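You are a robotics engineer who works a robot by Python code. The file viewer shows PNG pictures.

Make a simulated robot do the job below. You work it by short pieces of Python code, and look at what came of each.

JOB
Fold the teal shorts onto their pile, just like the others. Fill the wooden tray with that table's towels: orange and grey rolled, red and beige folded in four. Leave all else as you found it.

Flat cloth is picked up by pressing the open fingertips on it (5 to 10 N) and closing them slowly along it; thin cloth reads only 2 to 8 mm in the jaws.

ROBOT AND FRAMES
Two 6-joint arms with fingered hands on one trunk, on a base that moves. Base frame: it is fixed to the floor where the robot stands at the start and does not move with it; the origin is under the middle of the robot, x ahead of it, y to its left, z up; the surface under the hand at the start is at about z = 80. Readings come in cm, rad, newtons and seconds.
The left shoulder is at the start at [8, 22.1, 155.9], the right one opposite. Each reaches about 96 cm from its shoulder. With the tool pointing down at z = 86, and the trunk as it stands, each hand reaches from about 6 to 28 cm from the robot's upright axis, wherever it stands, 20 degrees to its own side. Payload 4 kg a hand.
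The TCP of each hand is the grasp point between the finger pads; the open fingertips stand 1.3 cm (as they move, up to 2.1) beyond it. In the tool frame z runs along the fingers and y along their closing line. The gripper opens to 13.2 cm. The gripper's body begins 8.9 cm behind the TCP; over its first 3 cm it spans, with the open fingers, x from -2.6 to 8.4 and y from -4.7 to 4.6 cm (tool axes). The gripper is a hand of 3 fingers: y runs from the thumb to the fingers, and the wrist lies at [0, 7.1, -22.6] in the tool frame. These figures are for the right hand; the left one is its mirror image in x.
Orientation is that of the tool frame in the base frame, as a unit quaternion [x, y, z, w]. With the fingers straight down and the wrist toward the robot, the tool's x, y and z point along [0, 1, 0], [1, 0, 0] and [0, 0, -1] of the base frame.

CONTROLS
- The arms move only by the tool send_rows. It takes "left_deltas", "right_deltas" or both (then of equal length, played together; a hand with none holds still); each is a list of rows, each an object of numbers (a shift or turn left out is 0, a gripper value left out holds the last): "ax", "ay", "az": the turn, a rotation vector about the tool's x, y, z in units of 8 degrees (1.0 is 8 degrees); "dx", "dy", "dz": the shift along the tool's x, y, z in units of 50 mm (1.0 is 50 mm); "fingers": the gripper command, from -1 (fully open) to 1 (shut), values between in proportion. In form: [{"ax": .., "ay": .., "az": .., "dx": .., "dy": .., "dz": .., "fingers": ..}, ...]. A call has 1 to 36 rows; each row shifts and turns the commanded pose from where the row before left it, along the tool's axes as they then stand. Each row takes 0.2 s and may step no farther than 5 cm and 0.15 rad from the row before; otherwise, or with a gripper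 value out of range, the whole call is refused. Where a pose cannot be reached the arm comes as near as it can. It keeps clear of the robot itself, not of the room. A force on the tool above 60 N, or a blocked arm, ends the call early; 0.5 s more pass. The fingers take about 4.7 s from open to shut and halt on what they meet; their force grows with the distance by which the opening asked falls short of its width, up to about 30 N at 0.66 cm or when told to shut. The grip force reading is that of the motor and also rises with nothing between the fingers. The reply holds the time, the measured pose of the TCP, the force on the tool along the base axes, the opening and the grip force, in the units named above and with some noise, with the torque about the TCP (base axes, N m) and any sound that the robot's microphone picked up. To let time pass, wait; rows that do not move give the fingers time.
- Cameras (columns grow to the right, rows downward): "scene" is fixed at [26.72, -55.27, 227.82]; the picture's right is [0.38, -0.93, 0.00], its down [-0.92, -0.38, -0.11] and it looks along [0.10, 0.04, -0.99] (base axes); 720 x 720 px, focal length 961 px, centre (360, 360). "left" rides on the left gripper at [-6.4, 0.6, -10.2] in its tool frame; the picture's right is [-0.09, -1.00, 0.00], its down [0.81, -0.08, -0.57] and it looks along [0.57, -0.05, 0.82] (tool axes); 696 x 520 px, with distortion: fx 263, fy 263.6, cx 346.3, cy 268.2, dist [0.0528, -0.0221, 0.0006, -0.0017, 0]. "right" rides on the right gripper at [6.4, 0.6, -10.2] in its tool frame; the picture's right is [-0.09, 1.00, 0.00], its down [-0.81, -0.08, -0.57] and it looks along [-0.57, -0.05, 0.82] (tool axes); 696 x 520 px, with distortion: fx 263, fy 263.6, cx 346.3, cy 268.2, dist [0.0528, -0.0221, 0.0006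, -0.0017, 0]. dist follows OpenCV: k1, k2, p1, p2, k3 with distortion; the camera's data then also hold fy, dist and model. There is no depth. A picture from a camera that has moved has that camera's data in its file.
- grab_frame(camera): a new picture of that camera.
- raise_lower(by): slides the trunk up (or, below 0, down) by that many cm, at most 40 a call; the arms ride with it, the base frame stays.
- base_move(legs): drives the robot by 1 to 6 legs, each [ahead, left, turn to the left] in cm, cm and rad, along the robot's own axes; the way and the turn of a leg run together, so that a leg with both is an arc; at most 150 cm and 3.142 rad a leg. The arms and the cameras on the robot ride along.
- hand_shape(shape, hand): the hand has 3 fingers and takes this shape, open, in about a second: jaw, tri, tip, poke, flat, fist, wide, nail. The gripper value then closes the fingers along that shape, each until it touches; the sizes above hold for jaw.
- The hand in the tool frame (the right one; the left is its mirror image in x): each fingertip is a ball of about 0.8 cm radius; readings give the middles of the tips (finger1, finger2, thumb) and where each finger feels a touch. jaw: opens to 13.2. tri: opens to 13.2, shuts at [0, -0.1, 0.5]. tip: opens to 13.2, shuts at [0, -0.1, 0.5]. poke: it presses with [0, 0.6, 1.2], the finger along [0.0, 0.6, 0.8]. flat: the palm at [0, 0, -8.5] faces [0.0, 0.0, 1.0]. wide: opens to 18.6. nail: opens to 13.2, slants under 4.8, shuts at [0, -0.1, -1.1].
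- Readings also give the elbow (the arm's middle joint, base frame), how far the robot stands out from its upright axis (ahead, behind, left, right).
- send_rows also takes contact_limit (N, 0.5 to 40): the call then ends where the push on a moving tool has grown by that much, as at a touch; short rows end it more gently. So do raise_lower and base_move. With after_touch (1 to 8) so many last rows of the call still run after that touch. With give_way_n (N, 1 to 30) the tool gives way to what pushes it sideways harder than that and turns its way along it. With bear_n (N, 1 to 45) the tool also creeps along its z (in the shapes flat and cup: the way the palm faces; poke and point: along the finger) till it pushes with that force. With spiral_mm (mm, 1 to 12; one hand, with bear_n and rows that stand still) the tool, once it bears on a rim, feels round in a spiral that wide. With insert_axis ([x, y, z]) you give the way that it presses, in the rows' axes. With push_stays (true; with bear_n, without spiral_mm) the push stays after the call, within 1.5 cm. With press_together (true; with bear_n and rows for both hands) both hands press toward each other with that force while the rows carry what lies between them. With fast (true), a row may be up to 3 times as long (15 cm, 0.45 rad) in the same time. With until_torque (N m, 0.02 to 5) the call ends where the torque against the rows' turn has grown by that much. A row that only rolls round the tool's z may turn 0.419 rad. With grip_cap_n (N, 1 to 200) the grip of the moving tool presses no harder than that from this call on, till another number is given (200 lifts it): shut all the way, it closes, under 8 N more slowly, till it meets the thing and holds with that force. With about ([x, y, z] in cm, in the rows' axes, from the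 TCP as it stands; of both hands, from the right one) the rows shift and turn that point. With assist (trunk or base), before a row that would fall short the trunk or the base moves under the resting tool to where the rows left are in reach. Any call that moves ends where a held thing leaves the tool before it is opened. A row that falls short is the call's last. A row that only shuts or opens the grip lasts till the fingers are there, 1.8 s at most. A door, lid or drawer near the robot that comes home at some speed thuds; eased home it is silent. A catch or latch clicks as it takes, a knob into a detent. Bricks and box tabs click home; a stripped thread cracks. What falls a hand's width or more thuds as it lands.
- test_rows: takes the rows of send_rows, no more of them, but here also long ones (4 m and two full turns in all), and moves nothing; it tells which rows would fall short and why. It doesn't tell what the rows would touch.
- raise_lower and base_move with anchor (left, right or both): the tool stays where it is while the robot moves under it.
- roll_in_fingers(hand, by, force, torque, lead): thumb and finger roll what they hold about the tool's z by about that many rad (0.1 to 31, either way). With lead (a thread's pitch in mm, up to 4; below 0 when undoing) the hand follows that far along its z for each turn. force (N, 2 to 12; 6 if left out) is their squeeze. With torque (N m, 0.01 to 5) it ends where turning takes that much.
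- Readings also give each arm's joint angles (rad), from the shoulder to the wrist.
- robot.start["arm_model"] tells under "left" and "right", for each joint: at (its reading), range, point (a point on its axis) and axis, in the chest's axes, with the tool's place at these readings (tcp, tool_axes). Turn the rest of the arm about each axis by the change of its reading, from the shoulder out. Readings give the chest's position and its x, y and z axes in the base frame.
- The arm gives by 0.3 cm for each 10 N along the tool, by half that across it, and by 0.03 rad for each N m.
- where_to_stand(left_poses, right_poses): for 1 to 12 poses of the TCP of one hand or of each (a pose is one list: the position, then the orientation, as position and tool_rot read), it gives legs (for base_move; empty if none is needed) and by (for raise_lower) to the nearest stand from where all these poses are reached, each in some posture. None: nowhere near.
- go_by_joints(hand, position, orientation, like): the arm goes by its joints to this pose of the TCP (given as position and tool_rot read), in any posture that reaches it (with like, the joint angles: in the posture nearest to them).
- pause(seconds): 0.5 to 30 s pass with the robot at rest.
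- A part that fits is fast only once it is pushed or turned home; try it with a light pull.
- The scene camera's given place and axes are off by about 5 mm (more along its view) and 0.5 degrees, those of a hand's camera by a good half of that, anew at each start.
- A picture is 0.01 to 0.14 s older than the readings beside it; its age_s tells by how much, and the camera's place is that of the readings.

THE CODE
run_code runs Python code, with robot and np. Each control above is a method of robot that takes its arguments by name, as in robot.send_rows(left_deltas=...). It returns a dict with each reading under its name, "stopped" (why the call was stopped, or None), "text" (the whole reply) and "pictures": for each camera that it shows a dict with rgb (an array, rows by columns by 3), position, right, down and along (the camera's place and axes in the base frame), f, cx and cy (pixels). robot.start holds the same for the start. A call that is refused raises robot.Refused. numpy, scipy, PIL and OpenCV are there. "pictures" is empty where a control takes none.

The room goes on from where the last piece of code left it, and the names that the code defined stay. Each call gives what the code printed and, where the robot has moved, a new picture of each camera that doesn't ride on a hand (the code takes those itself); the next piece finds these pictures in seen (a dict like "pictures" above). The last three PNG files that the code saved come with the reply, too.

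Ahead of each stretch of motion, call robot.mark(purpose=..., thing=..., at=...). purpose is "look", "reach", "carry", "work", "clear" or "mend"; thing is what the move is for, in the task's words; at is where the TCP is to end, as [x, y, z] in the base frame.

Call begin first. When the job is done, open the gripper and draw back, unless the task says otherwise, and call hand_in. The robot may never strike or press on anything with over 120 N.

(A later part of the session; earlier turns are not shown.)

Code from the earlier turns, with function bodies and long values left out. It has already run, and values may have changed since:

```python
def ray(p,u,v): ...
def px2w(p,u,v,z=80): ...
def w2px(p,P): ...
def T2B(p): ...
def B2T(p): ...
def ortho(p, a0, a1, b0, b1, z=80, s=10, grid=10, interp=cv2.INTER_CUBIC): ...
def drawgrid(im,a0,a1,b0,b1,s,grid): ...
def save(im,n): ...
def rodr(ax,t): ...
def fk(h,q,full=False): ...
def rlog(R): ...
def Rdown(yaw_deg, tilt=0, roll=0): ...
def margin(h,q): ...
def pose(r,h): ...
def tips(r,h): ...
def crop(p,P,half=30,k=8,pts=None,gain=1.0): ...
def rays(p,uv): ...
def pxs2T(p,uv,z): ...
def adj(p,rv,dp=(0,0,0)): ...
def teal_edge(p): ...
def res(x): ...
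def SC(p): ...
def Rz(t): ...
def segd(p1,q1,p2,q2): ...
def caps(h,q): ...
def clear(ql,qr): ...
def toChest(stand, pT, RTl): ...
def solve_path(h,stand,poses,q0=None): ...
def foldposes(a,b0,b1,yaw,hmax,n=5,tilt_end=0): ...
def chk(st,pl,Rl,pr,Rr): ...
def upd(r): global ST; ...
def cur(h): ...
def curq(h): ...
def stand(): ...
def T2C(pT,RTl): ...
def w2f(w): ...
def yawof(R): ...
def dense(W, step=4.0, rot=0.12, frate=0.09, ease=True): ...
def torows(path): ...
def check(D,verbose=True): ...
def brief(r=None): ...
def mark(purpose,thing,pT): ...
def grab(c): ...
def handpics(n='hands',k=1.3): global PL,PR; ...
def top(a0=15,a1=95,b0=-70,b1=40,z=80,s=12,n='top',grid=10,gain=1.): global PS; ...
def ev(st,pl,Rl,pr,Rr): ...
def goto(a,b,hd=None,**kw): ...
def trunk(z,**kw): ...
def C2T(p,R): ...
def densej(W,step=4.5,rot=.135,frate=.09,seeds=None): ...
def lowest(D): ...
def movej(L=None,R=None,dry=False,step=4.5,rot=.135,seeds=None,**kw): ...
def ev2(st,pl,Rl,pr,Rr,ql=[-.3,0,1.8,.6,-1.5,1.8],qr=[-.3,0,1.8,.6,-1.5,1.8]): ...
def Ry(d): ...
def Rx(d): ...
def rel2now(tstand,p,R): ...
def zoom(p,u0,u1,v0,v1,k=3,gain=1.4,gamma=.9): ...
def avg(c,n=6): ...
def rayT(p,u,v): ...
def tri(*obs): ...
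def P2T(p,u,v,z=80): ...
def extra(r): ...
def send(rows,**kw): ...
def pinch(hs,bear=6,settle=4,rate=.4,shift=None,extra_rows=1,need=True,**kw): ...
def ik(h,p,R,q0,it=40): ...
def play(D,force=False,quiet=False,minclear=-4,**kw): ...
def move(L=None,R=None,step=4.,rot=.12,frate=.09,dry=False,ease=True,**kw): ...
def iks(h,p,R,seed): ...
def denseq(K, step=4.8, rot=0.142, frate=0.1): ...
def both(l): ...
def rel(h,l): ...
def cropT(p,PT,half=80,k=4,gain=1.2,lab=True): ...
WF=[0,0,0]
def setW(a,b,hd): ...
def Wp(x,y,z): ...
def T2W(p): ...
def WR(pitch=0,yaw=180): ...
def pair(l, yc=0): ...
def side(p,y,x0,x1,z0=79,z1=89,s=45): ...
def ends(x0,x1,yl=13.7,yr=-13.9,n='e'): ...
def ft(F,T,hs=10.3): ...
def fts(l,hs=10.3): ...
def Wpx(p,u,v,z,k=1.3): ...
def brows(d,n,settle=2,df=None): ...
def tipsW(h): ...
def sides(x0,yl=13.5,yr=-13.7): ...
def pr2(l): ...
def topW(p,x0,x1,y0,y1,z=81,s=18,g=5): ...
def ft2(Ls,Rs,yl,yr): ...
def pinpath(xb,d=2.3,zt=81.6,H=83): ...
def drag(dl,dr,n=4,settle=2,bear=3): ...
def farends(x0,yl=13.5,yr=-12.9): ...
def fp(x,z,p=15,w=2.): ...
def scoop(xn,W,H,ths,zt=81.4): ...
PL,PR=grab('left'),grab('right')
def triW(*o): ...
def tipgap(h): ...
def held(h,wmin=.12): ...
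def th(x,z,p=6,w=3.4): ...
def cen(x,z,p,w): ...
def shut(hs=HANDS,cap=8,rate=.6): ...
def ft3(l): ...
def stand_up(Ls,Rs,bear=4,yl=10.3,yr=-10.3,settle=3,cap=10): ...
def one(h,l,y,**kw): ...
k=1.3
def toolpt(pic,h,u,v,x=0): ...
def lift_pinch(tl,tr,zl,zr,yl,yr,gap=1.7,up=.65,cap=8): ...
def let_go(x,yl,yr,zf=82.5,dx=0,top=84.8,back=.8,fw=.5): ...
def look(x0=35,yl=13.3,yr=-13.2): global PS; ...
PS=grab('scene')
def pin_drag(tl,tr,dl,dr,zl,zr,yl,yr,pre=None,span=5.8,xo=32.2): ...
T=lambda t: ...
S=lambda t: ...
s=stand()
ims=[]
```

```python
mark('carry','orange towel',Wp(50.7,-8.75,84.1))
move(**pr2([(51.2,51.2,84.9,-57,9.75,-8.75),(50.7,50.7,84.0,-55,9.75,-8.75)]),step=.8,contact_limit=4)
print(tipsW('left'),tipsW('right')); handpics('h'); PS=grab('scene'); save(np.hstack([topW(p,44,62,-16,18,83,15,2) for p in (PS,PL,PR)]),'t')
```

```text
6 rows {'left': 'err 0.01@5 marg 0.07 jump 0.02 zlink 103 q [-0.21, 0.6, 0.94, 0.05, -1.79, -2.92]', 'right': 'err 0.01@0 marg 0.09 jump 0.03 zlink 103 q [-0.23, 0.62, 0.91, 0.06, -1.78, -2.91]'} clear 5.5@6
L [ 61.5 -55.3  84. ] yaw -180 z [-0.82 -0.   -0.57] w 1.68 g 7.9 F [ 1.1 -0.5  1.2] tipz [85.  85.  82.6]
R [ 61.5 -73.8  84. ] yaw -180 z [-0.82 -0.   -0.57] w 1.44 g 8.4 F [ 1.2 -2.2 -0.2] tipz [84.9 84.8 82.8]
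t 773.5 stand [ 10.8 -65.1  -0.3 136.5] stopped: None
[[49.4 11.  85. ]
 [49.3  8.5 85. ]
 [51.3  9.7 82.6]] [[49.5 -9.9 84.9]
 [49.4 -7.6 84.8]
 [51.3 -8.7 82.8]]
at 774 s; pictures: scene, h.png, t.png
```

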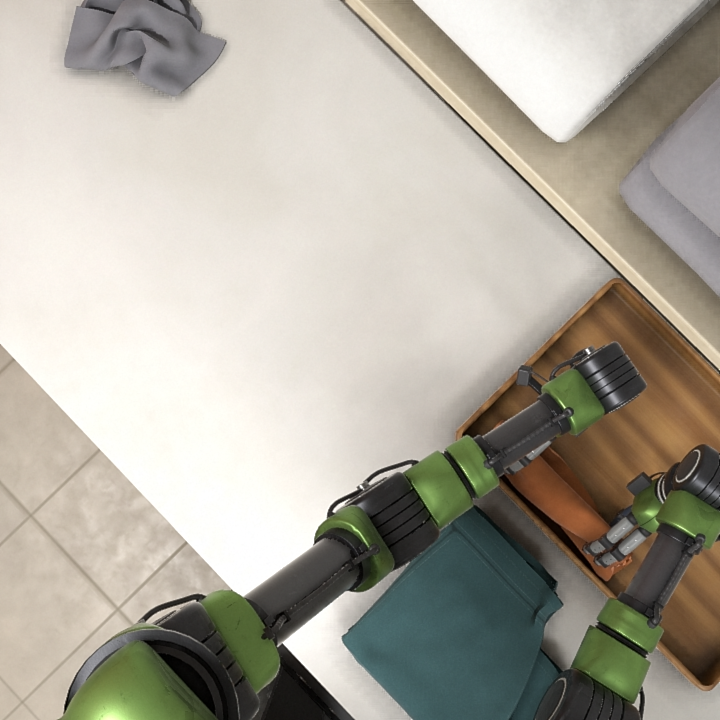

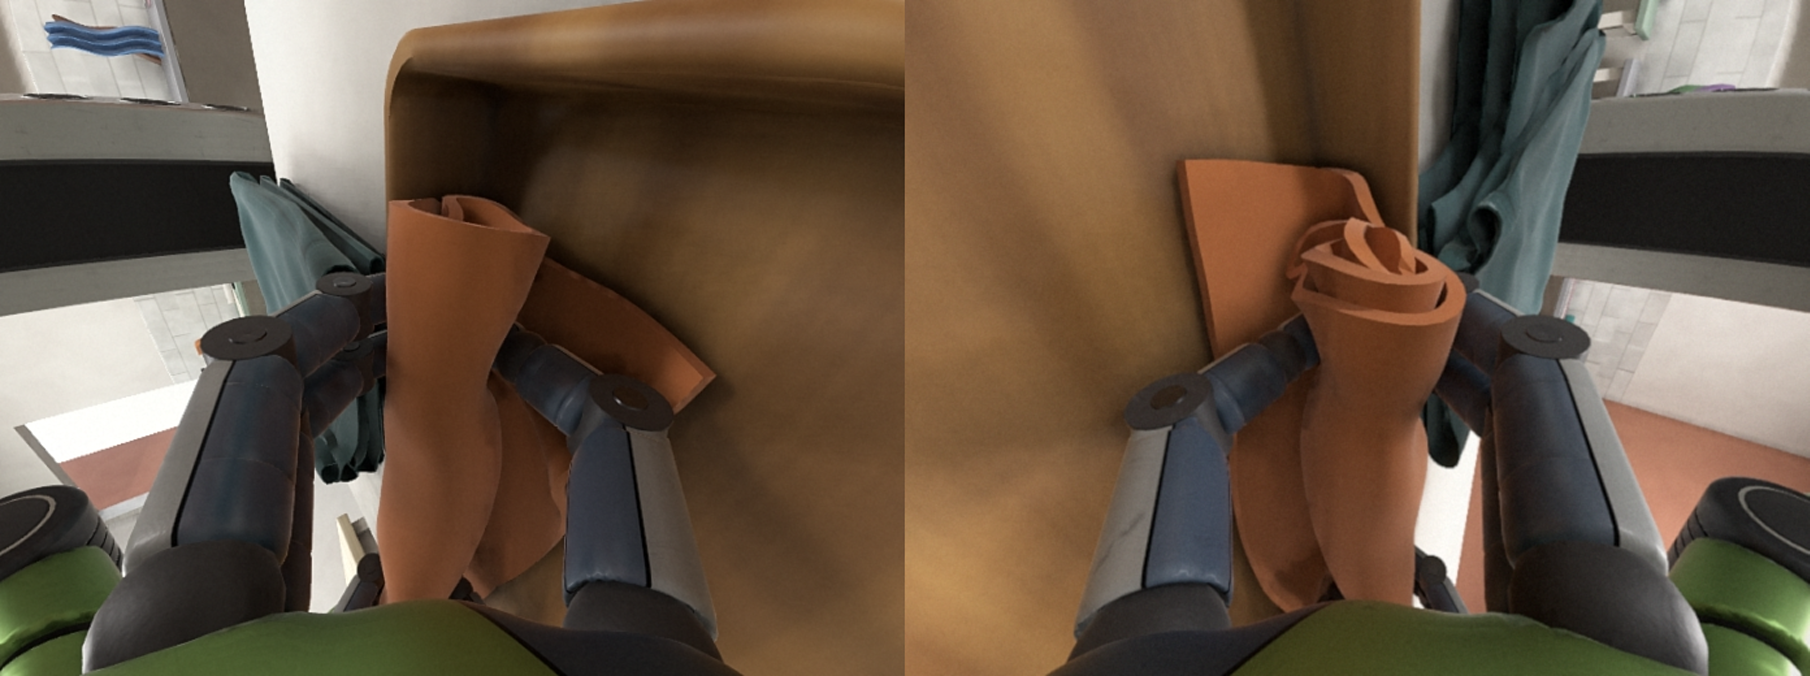

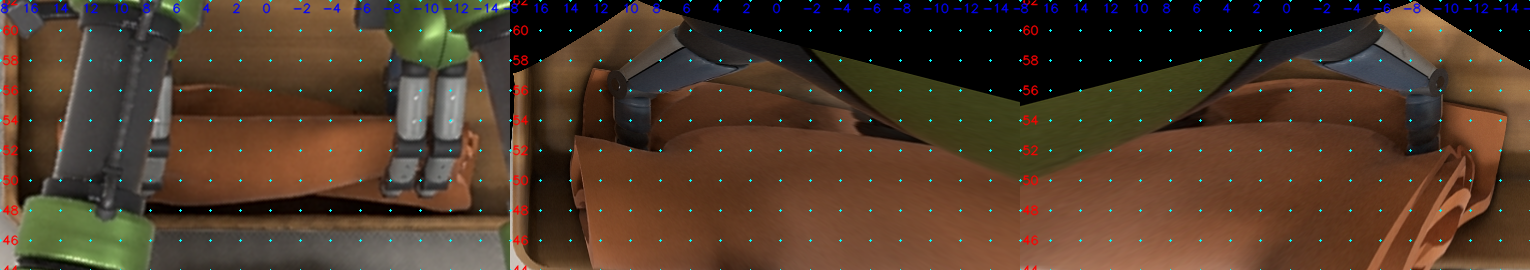

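```python
mark('clear','orange towel',Wp(54,-8.75,95))
S=[((49.6,85.1),(52.7,82.45)),((49.8,85.3),(55.2,82.5)),((50.0,86.6),(56.6,83.5)),((50.5,90),(57,88)),((50.5,95),(57,94))]
move(**ft2(S,S,9.75,-8.75),step=2,quiet=True)
handpics('h'); PS=grab('scene'); save(np.hstack([topW(p,44,62,-16,18,83,15,2) for p in (PS,PL,PR)]),'t')
```

```text
at 778 s; pictures: scene, h.png, t.png
```

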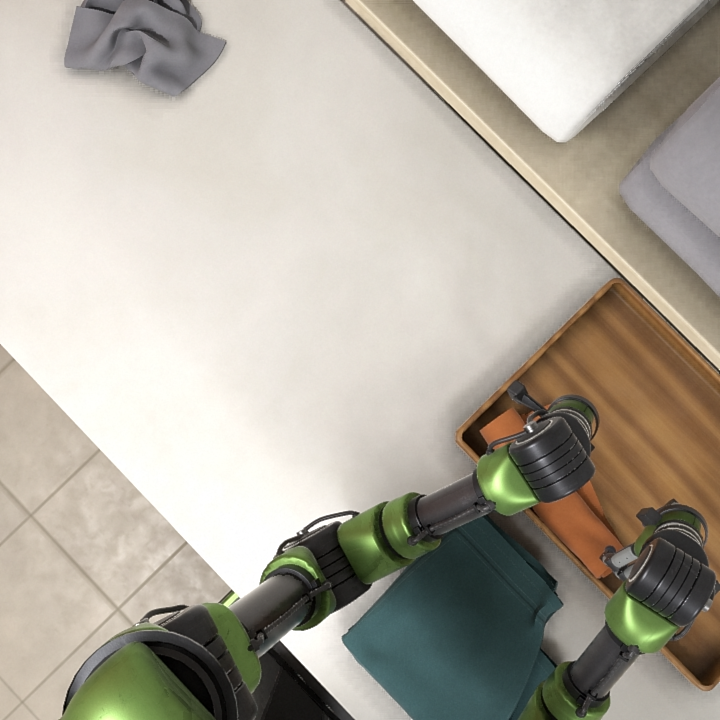

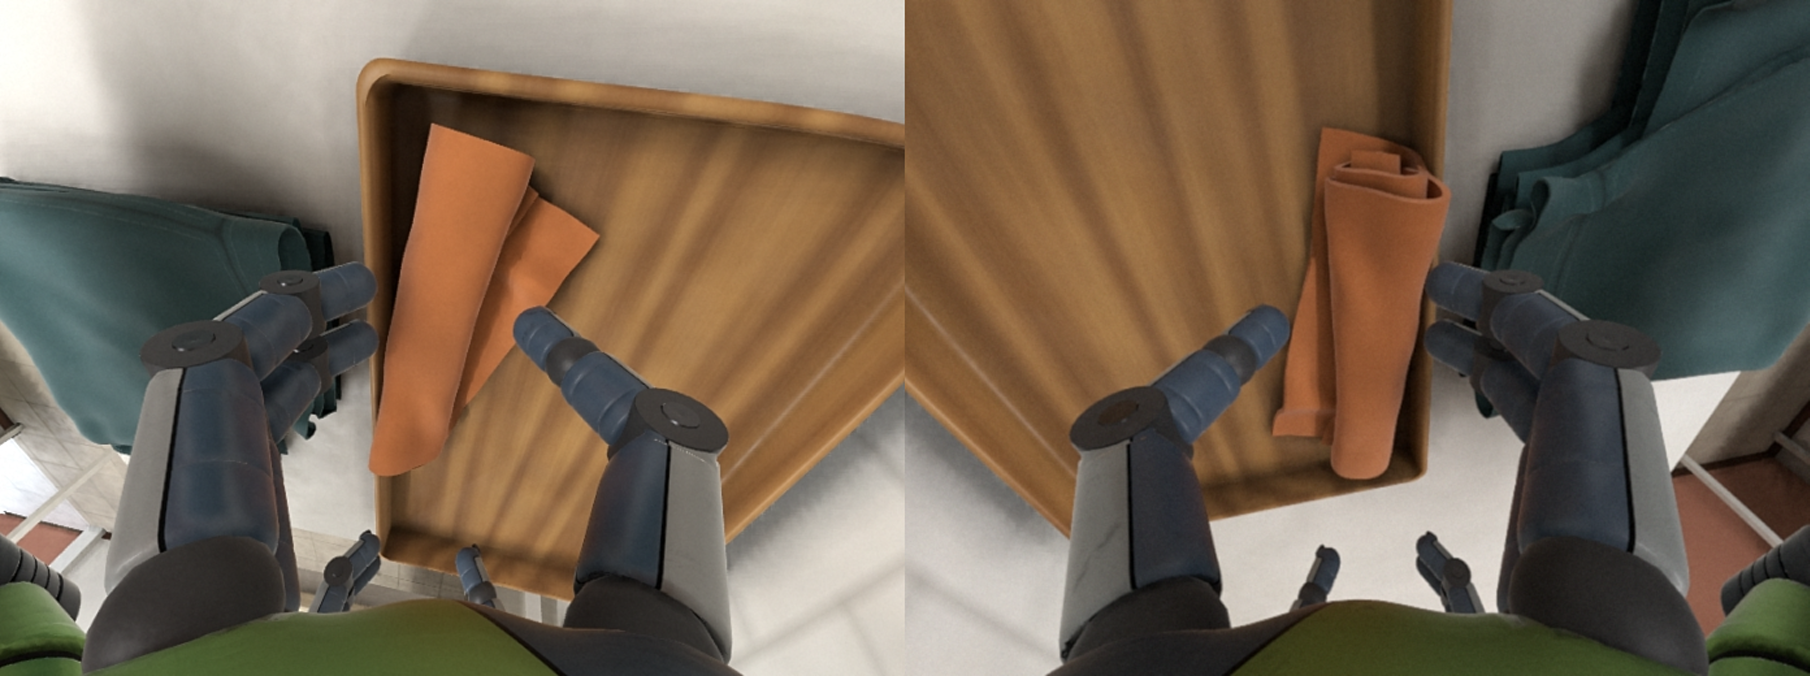

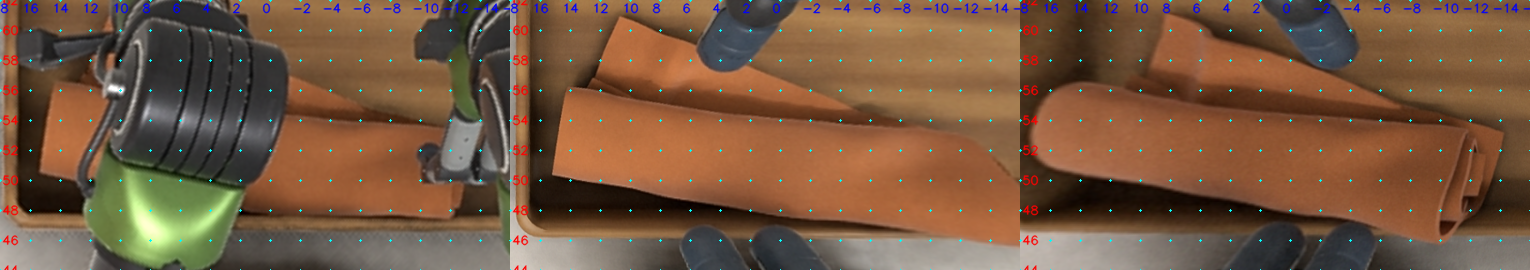

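```python
print(triW((PL,432/k,124/k),(PS,480,431)), triW((PL,533/k,157/k),(PS,514,406)))
print(triW((PL,599/k,236/k),(PR,(1274-905)/k,434/k)))
print(triW((PR,(1448-905)/k,190/k),(PL,371/k,466/k)),triW((PR,(1448-905)/k,190/k),(PS,599,578)))
# silhouette of the top seen from the other hand
def sil(pic,pts,x):
    for u,v in pts:
        o,d=rayT(pic,u/k,v/k); o=T2W(o); print((u,v),[(yy,(o+d*(yy-o[1])/d[1]).round(1).tolist()) for yy in x])
sil(PR,[(1360-905,478)],[14.5,12]); sil(PL,[(385,476)],[-10.5,-11.5])
save(np.hstack([zoom(PL,270,480,70,390,2.6),zoom(PR,270,440,70,390,2.6)]),'z')
```

```text
(array([50.6, 15.2, 83.5]), [0.02, 0.02]) (array([55.7, 14.9, 91.3]), [0.06, 0.06])
(array([61.5, 10.2, 81.1]), [0.01, 0.01])
(array([ 47.4, -11. ,  86.5]), [0.02, 0.02]) (array([ 47.5, -11.2,  87. ]), [0.06, 0.06])
(455, 478) [(14.5, [53.9, 14.5, 84.7]), (12, [54.0, 12.0, 86.5])]
(385, 476) [(-10.5, [48.9, -10.5, 87.6]), (-11.5, [48.7, -11.5, 86.9])]
at 778 s; pictures: z.png
```

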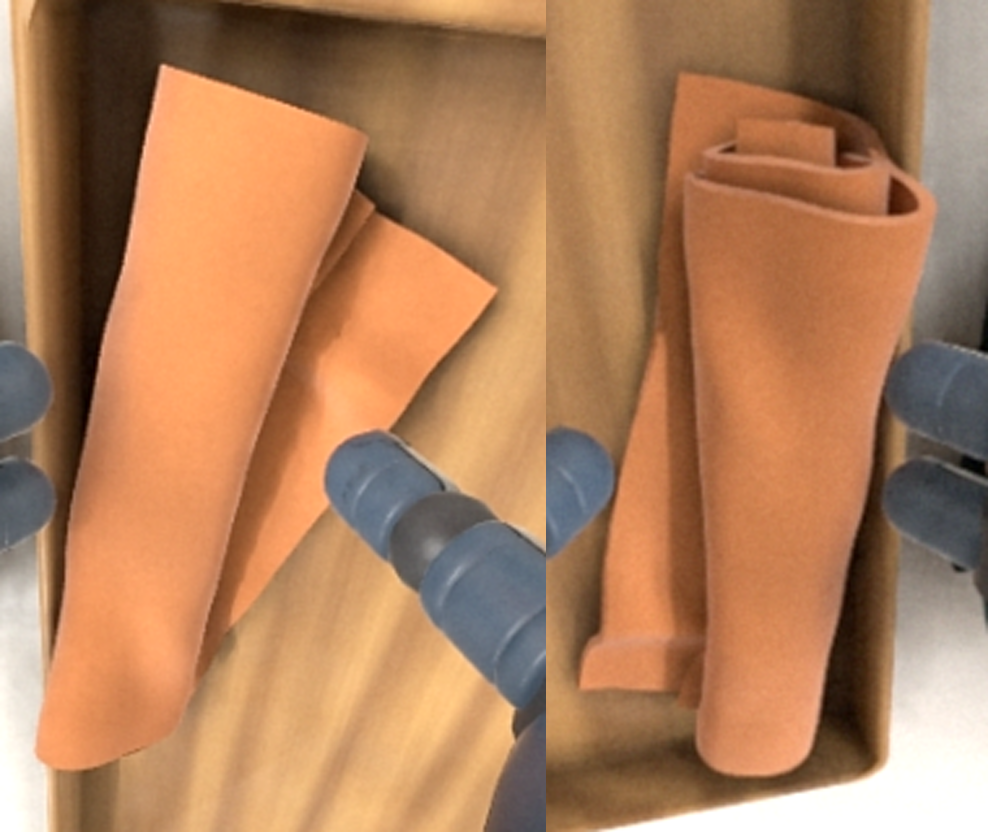

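```python
mark('mend','orange towel',Wp(59.5,-7.5,85.6))
Ls=[fp(48.5,90,10,4),fp(48.4,86.1,20,3.2),fp(50.3,85.1,20,3.2),fp(52.8,84.5,20,3.2),fp(57.8,84.2,20,3.2)]
Rs=[fp(46.5,90.5,10,4),fp(45.8,86.5,20,3.2),fp(48.6,86.0,20,3.2),fp(52,85.1,20,3.2),fp(57.2,84.5,20,3.2)]
move(**ft2(Ls,Rs,8.8,-7.6),step=[3,2.5,1.2,1.2,1.4])
handpics('h'); PS=grab('scene'); save(np.hstack([topW(p,48,70,-16,18,83,15,2) for p in (PS,PL,PR)]),'t')
```

```text
16 rows {'left': 'err 0.01@5 marg 0.11 jump 0.19 zlink 99 q [-0.34, 0.05, 1.77, -0.4, -0.84, -2.69]', 'right': 'err 0.01@4 marg 0.12 jump 0.19 zlink 99 q [-0.38, 0.06, 1.78, -0.43, -0.86, -2.66]'} clear 3.4@14
L [ 70.7 -56.3  85.6] yaw 180 z [ 0.34 -0.   -0.94] w 3.31 g 0.1 F [-0.7  0.3 -0.1] tipz [84.2 84.3 86.1]
R [ 70.2 -72.7  85.8] yaw -180 z [ 0.34  0.   -0.94] w 3.31 g 0.0 F [-1.9  1.6  2.5] tipz [84.6 84.6 86.3]
t 781.4 stand [ 10.8 -65.1  -0.3 136.5] stopped: None
at 781 s; pictures: scene, h.png, t.png
```

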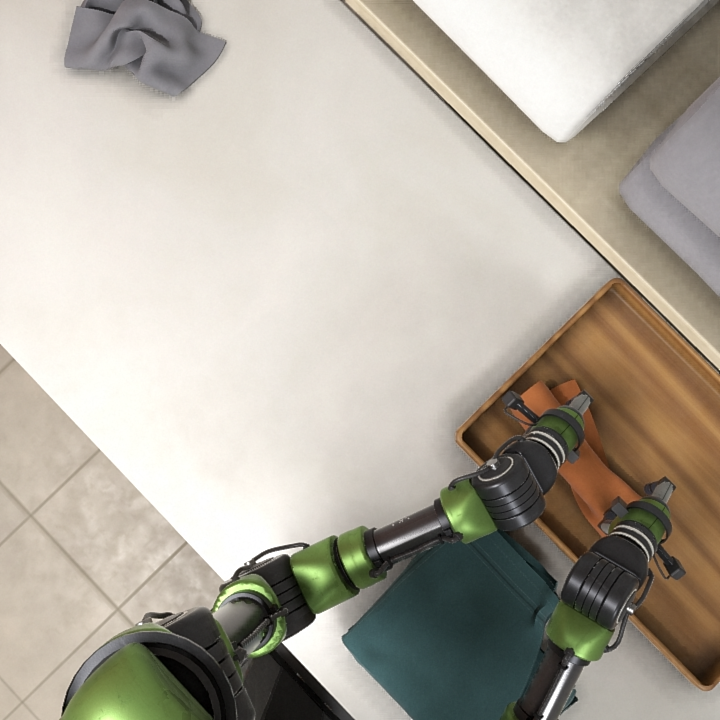

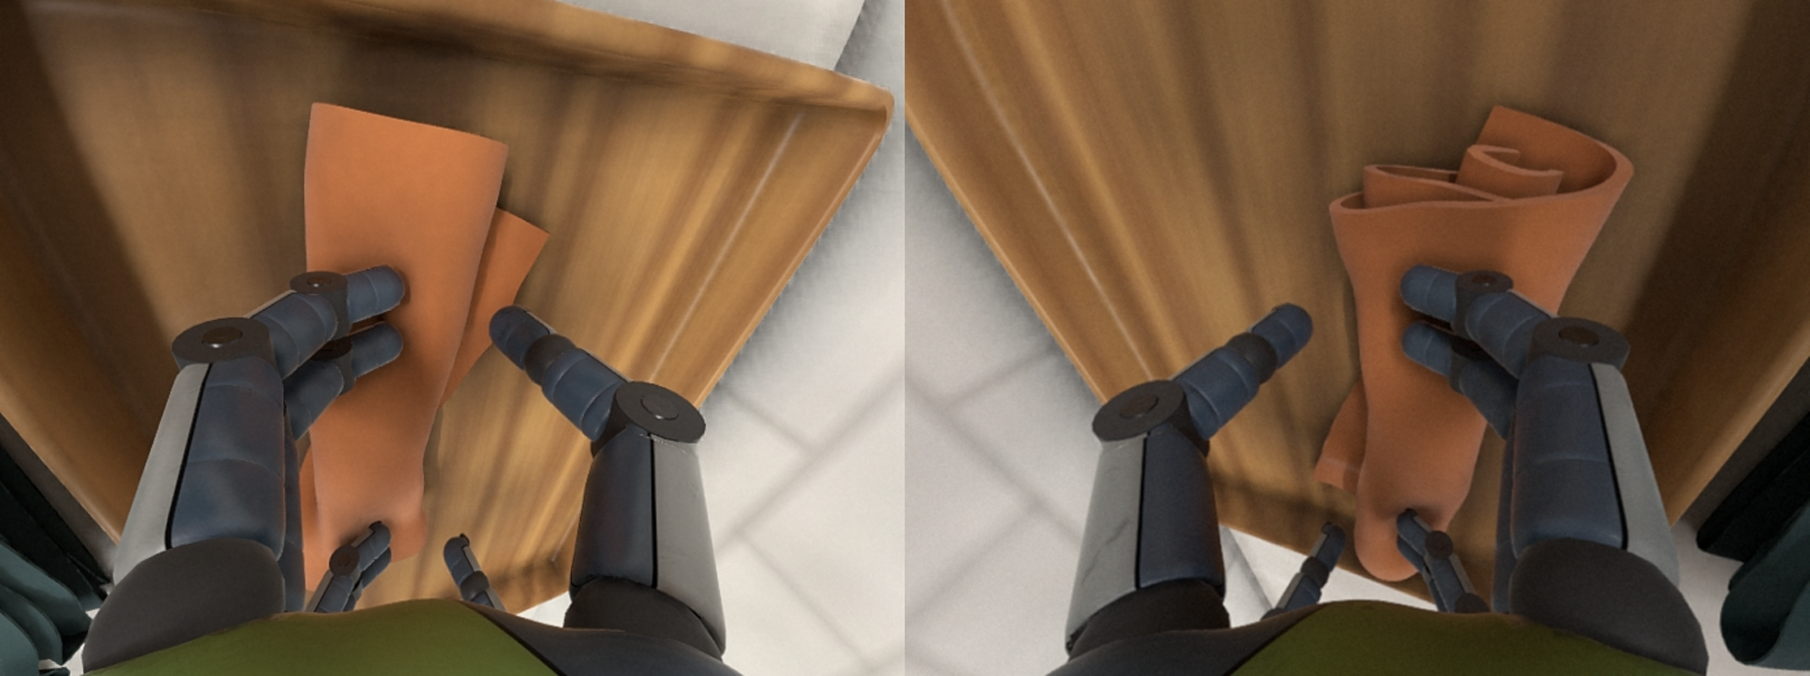

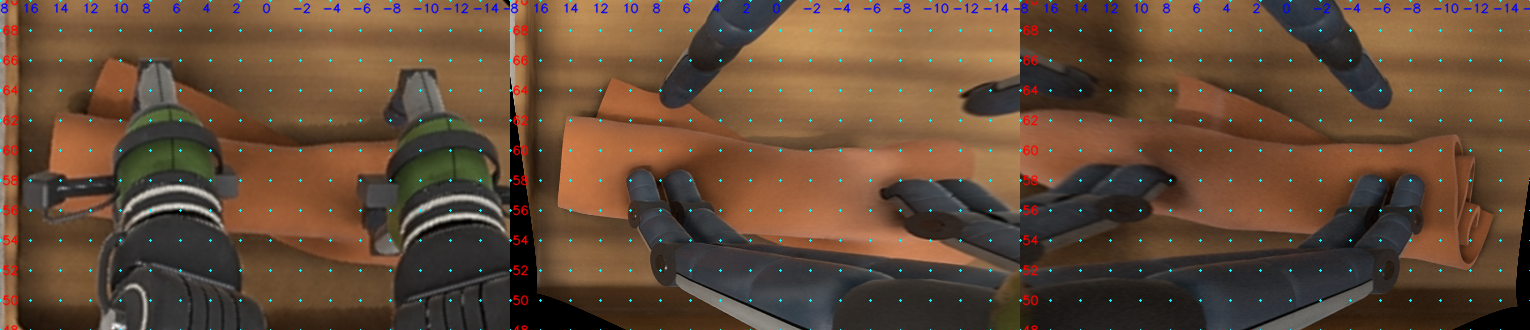

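```python
mark('mend','orange towel',Wp(57.2,-7.6,83.9))
Ls=[((56.6,86),(61.8,87.4)),((53.6,85),(60.8,86.8)),((54,82.4),(60.8,85.6)),cen(58.3,83.3,33,3.9)]
Rs=[((56,86.4),(61.8,87.2)),((52.6,85.6),(61.6,86.4)),((52.4,83.2),(61.8,84.8)),cen(57.3,83.5,10,6)]
move(**ft2(Ls,Rs,8.8,-7.6),step=1.8,quiet=True)
handpics('h0')
shut(cap=8,rate=.5); print(tipsW('left'),tipsW('right'))
handpics('h')
```

```text
L [ 68.9 -56.3  83.7] yaw 180 z [ 0.54  0.   -0.84] w 1.21 g 8.1 F [-0.9  0.   0.5] tipz [82.7 82.7 84.2]
R [ 68.  -72.6  84.1] yaw 180 z [ 0.17  0.   -0.99] w 1.76 g 8.7 F [-2.5  0.   6.5] tipz [83.4 83.5 84. ]
t 790.7 stand [ 10.8 -65.1  -0.3 136.6] stopped: None
[2.53, 2.45]
[[57.4  9.9 82.7]
 [57.2  7.7 82.7]
 [59.4  8.8 84.2]] [[55.9 -8.7 83.4]
 [55.8 -6.3 83.5]
 [58.3 -7.5 84. ]]
at 791 s; pictures: scene, h0.png, h.png
```

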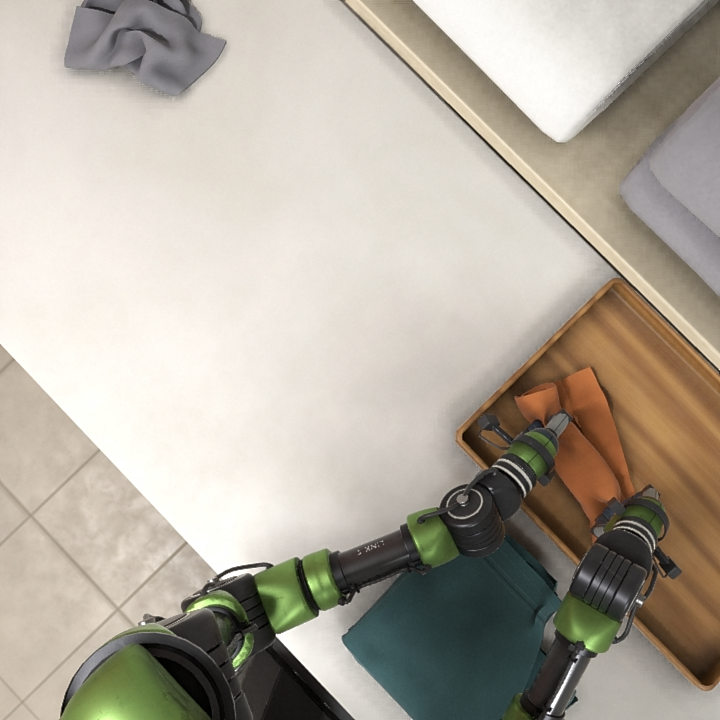

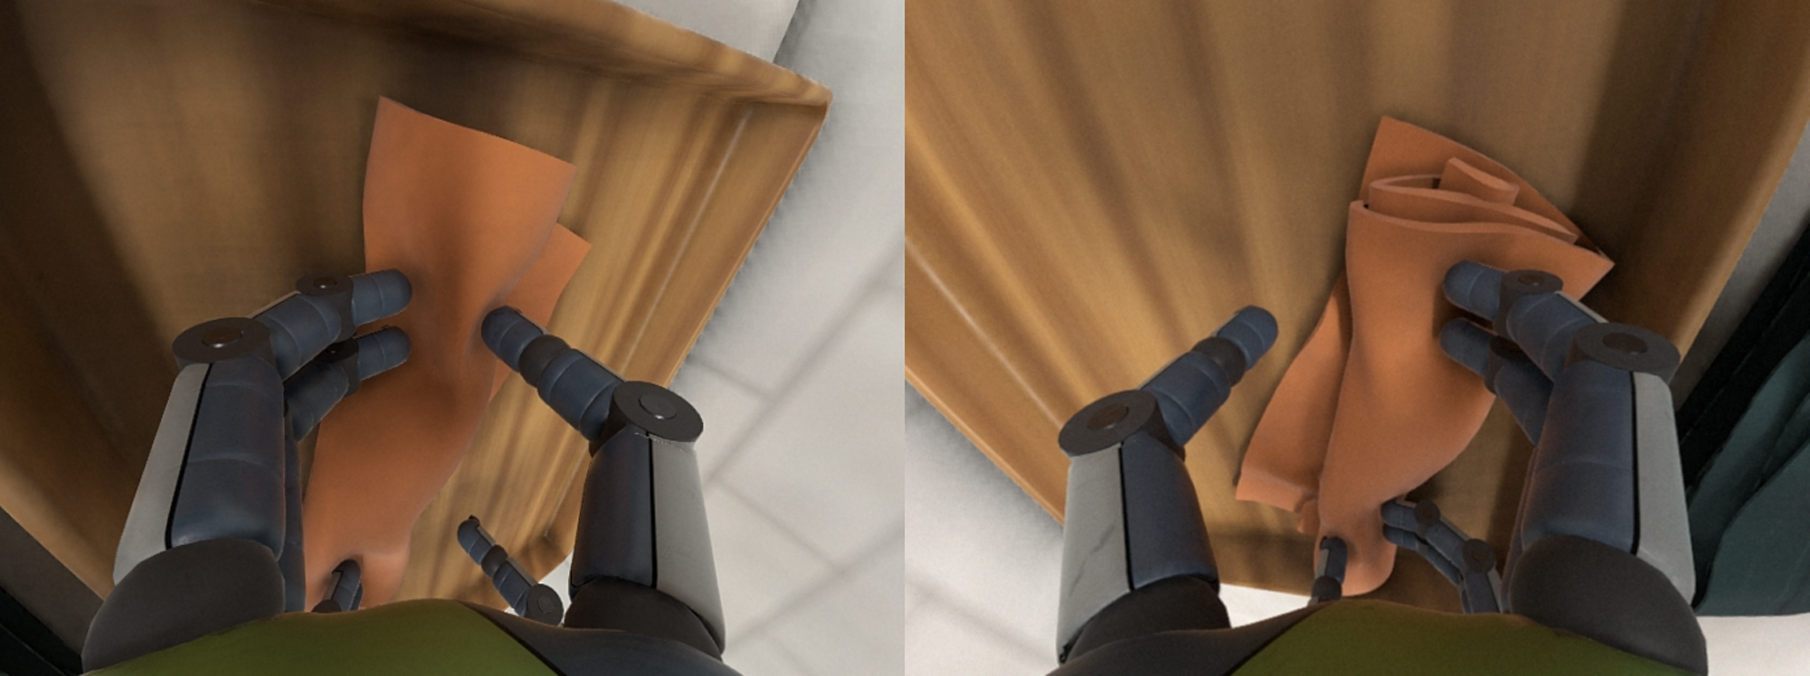

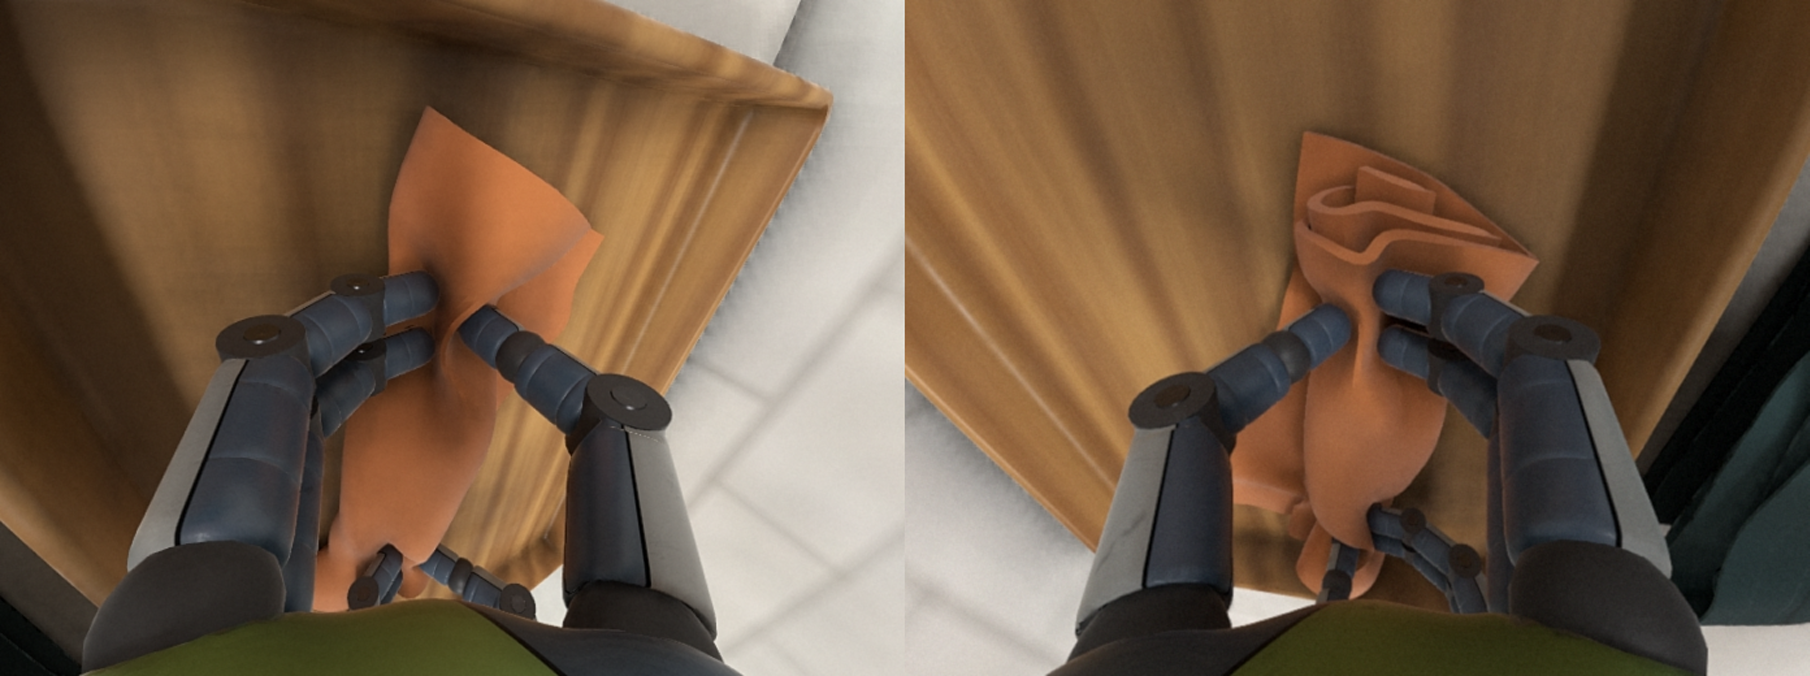

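```python
PS=grab('scene'); save(np.hstack([topW(p,46,72,-16,18,82.3,15,2) for p in (PS,PL,PR)]),'t')
save(np.hstack([side(PL,14,48,66,79,89,38),side(PR,-11.5,48,66,79,89,38)]),'e')
```

```text
at 791 s; pictures: t.png, e.png
```

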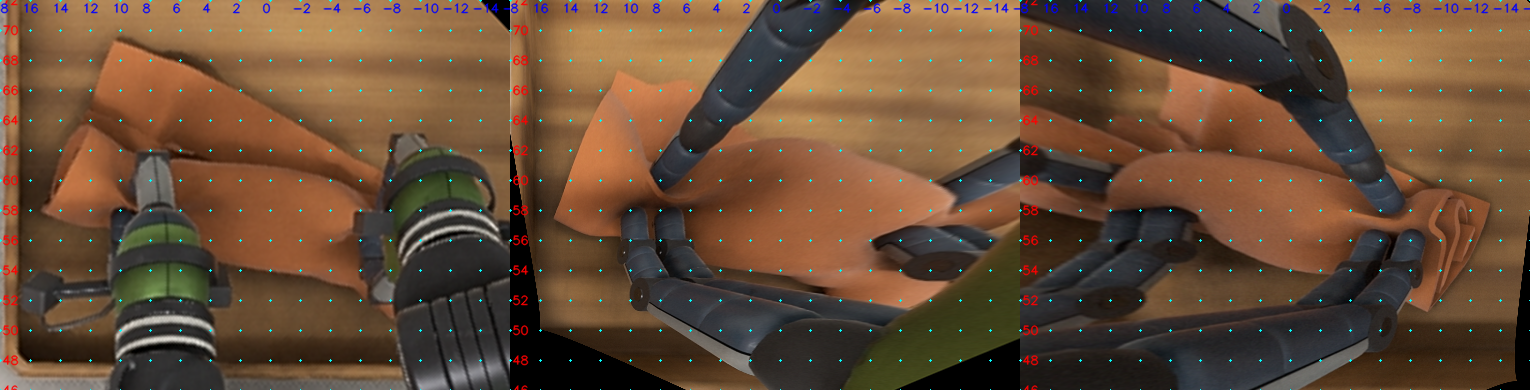

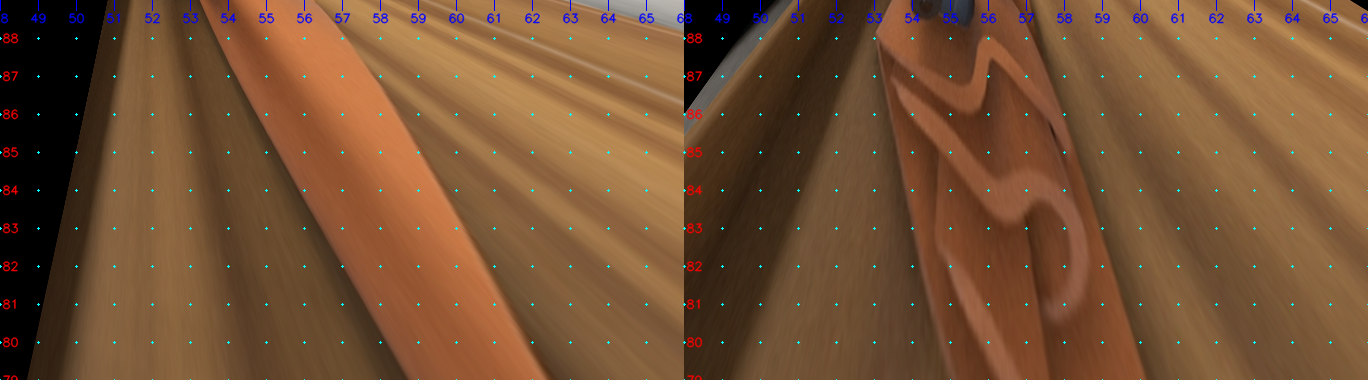

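```python
mark('mend','orange towel',Wp(62.7,-7.3,84.6))
move(L=[(Wp(58.4,8.7,84.7),WR(10)),(Wp(58.8,8.6,84.8),WR(-20)),(Wp(59,8.55,84.6),WR(-45))],
     R=[(Wp(58.8,-7.55,84.9),WR(8)),(Wp(61,-7.45,85),WR(2)),(Wp(62.7,-7.3,84.4),WR(-5))],step=2)
one('right',[((60.3,85.4),(64.3,84.5)),((58.5,87.2),(64.8,87))],-7.6,step=2,quiet=True)
handpics('h'); PS=grab('scene'); save(np.hstack([topW(p,48,74,-16,18,82.8,15,2) for p in (PS,PL,PR)]),'t')
```

```text
14 rows {'left': 'err 0.01@14 marg 0.07 jump 0.19 zlink 99 q [-0.21, 0.83, 0.6, 0.02, -1.52, -2.93]', 'right': 'err 0.01@3 marg 0.16 jump 0.04 zlink 100 q [-0.29, 0.4, 1.4, -0.17, -1.21, -2.84]'} clear 3.2@5
L [ 69.9 -56.5  84.5] yaw 180 z [-0.7  -0.01 -0.71] w 1.13 g 8.6 F [ 1.2 -0.2  2.3] tipz [84.9 84.9 83.7]
R [ 73.7 -72.4  84.2] yaw -180 z [-0.09 -0.   -1.  ] w 1.64 g 7.9 F [-1.6 -0.   2.8] tipz [83.9 83.9 84. ]
t 794.7 stand [ 10.8 -65.1  -0.3 136.6] stopped: None
at 797 s; pictures: scene, h.png, t.png
```

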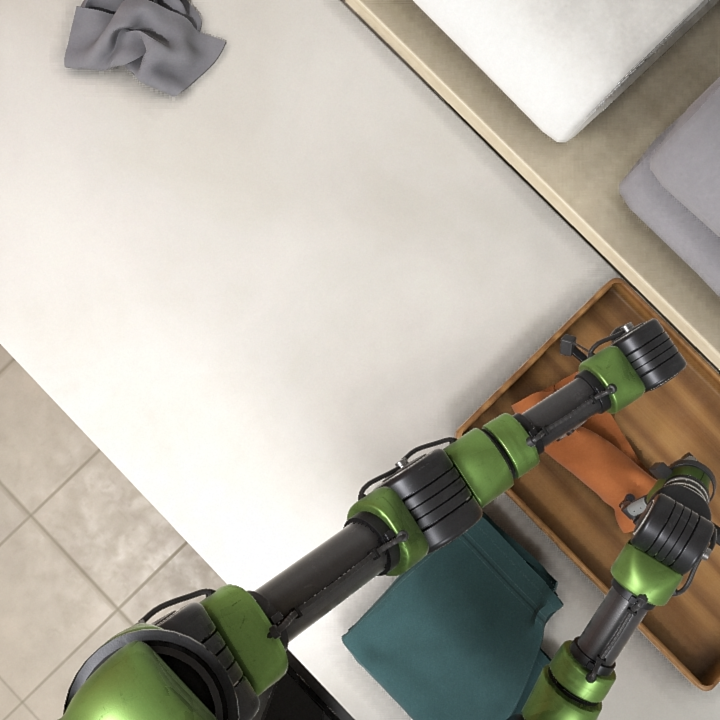

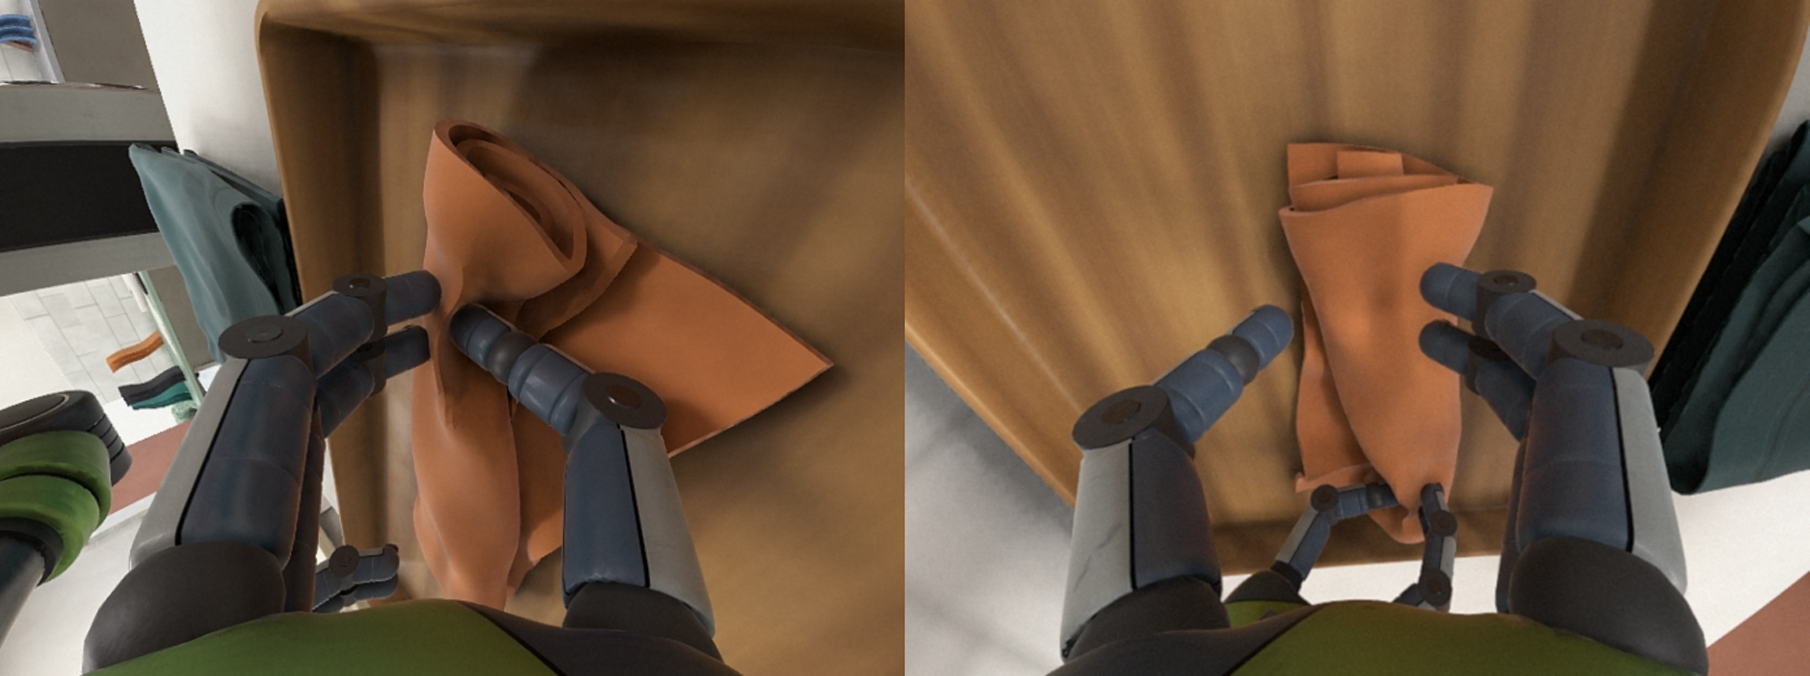

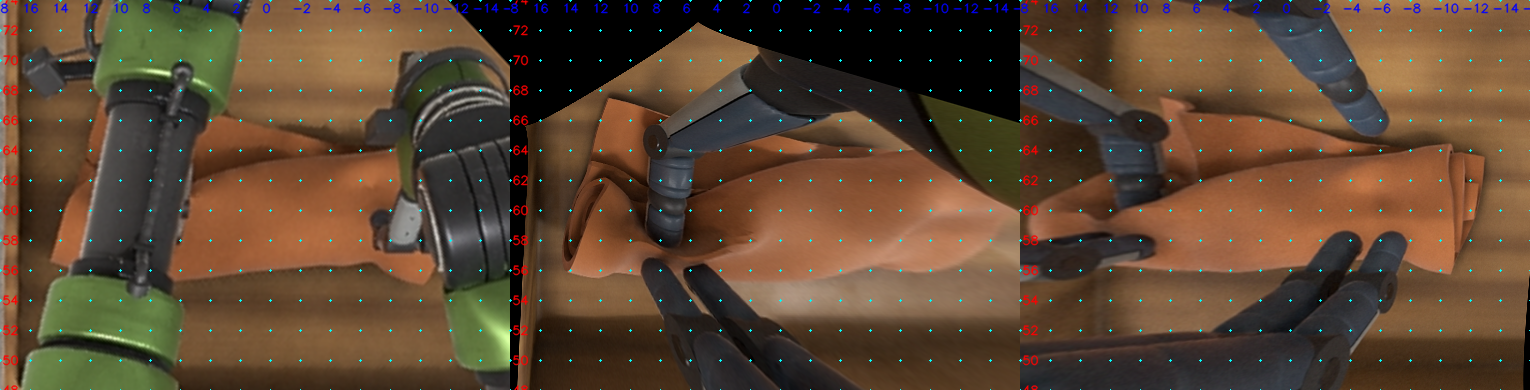

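```python
mark('mend','orange towel',Wp(57.5,-7.2,86.3))
Ls=[((57.7,85.4),(60.4,83.9)),((56.5,86.6),(61.5,85.8)),((54.3,86.3),(60,86.8))]
Rs=[((57.5,87),(63.3,87)),((56,86.7),(61.6,86.9)),((54.4,86.3),(60.2,86.8))]
move(**ft2(Ls,Rs,9.2,-7.2),step=1.8,quiet=True)
handpics('h'); PS=grab('scene'); save(np.hstack([topW(p,48,74,-16,18,82.5,15,2) for p in (PS,PL,PR)]),'t')
```

```text
at 800 s; pictures: scene, h.png, t.png
```

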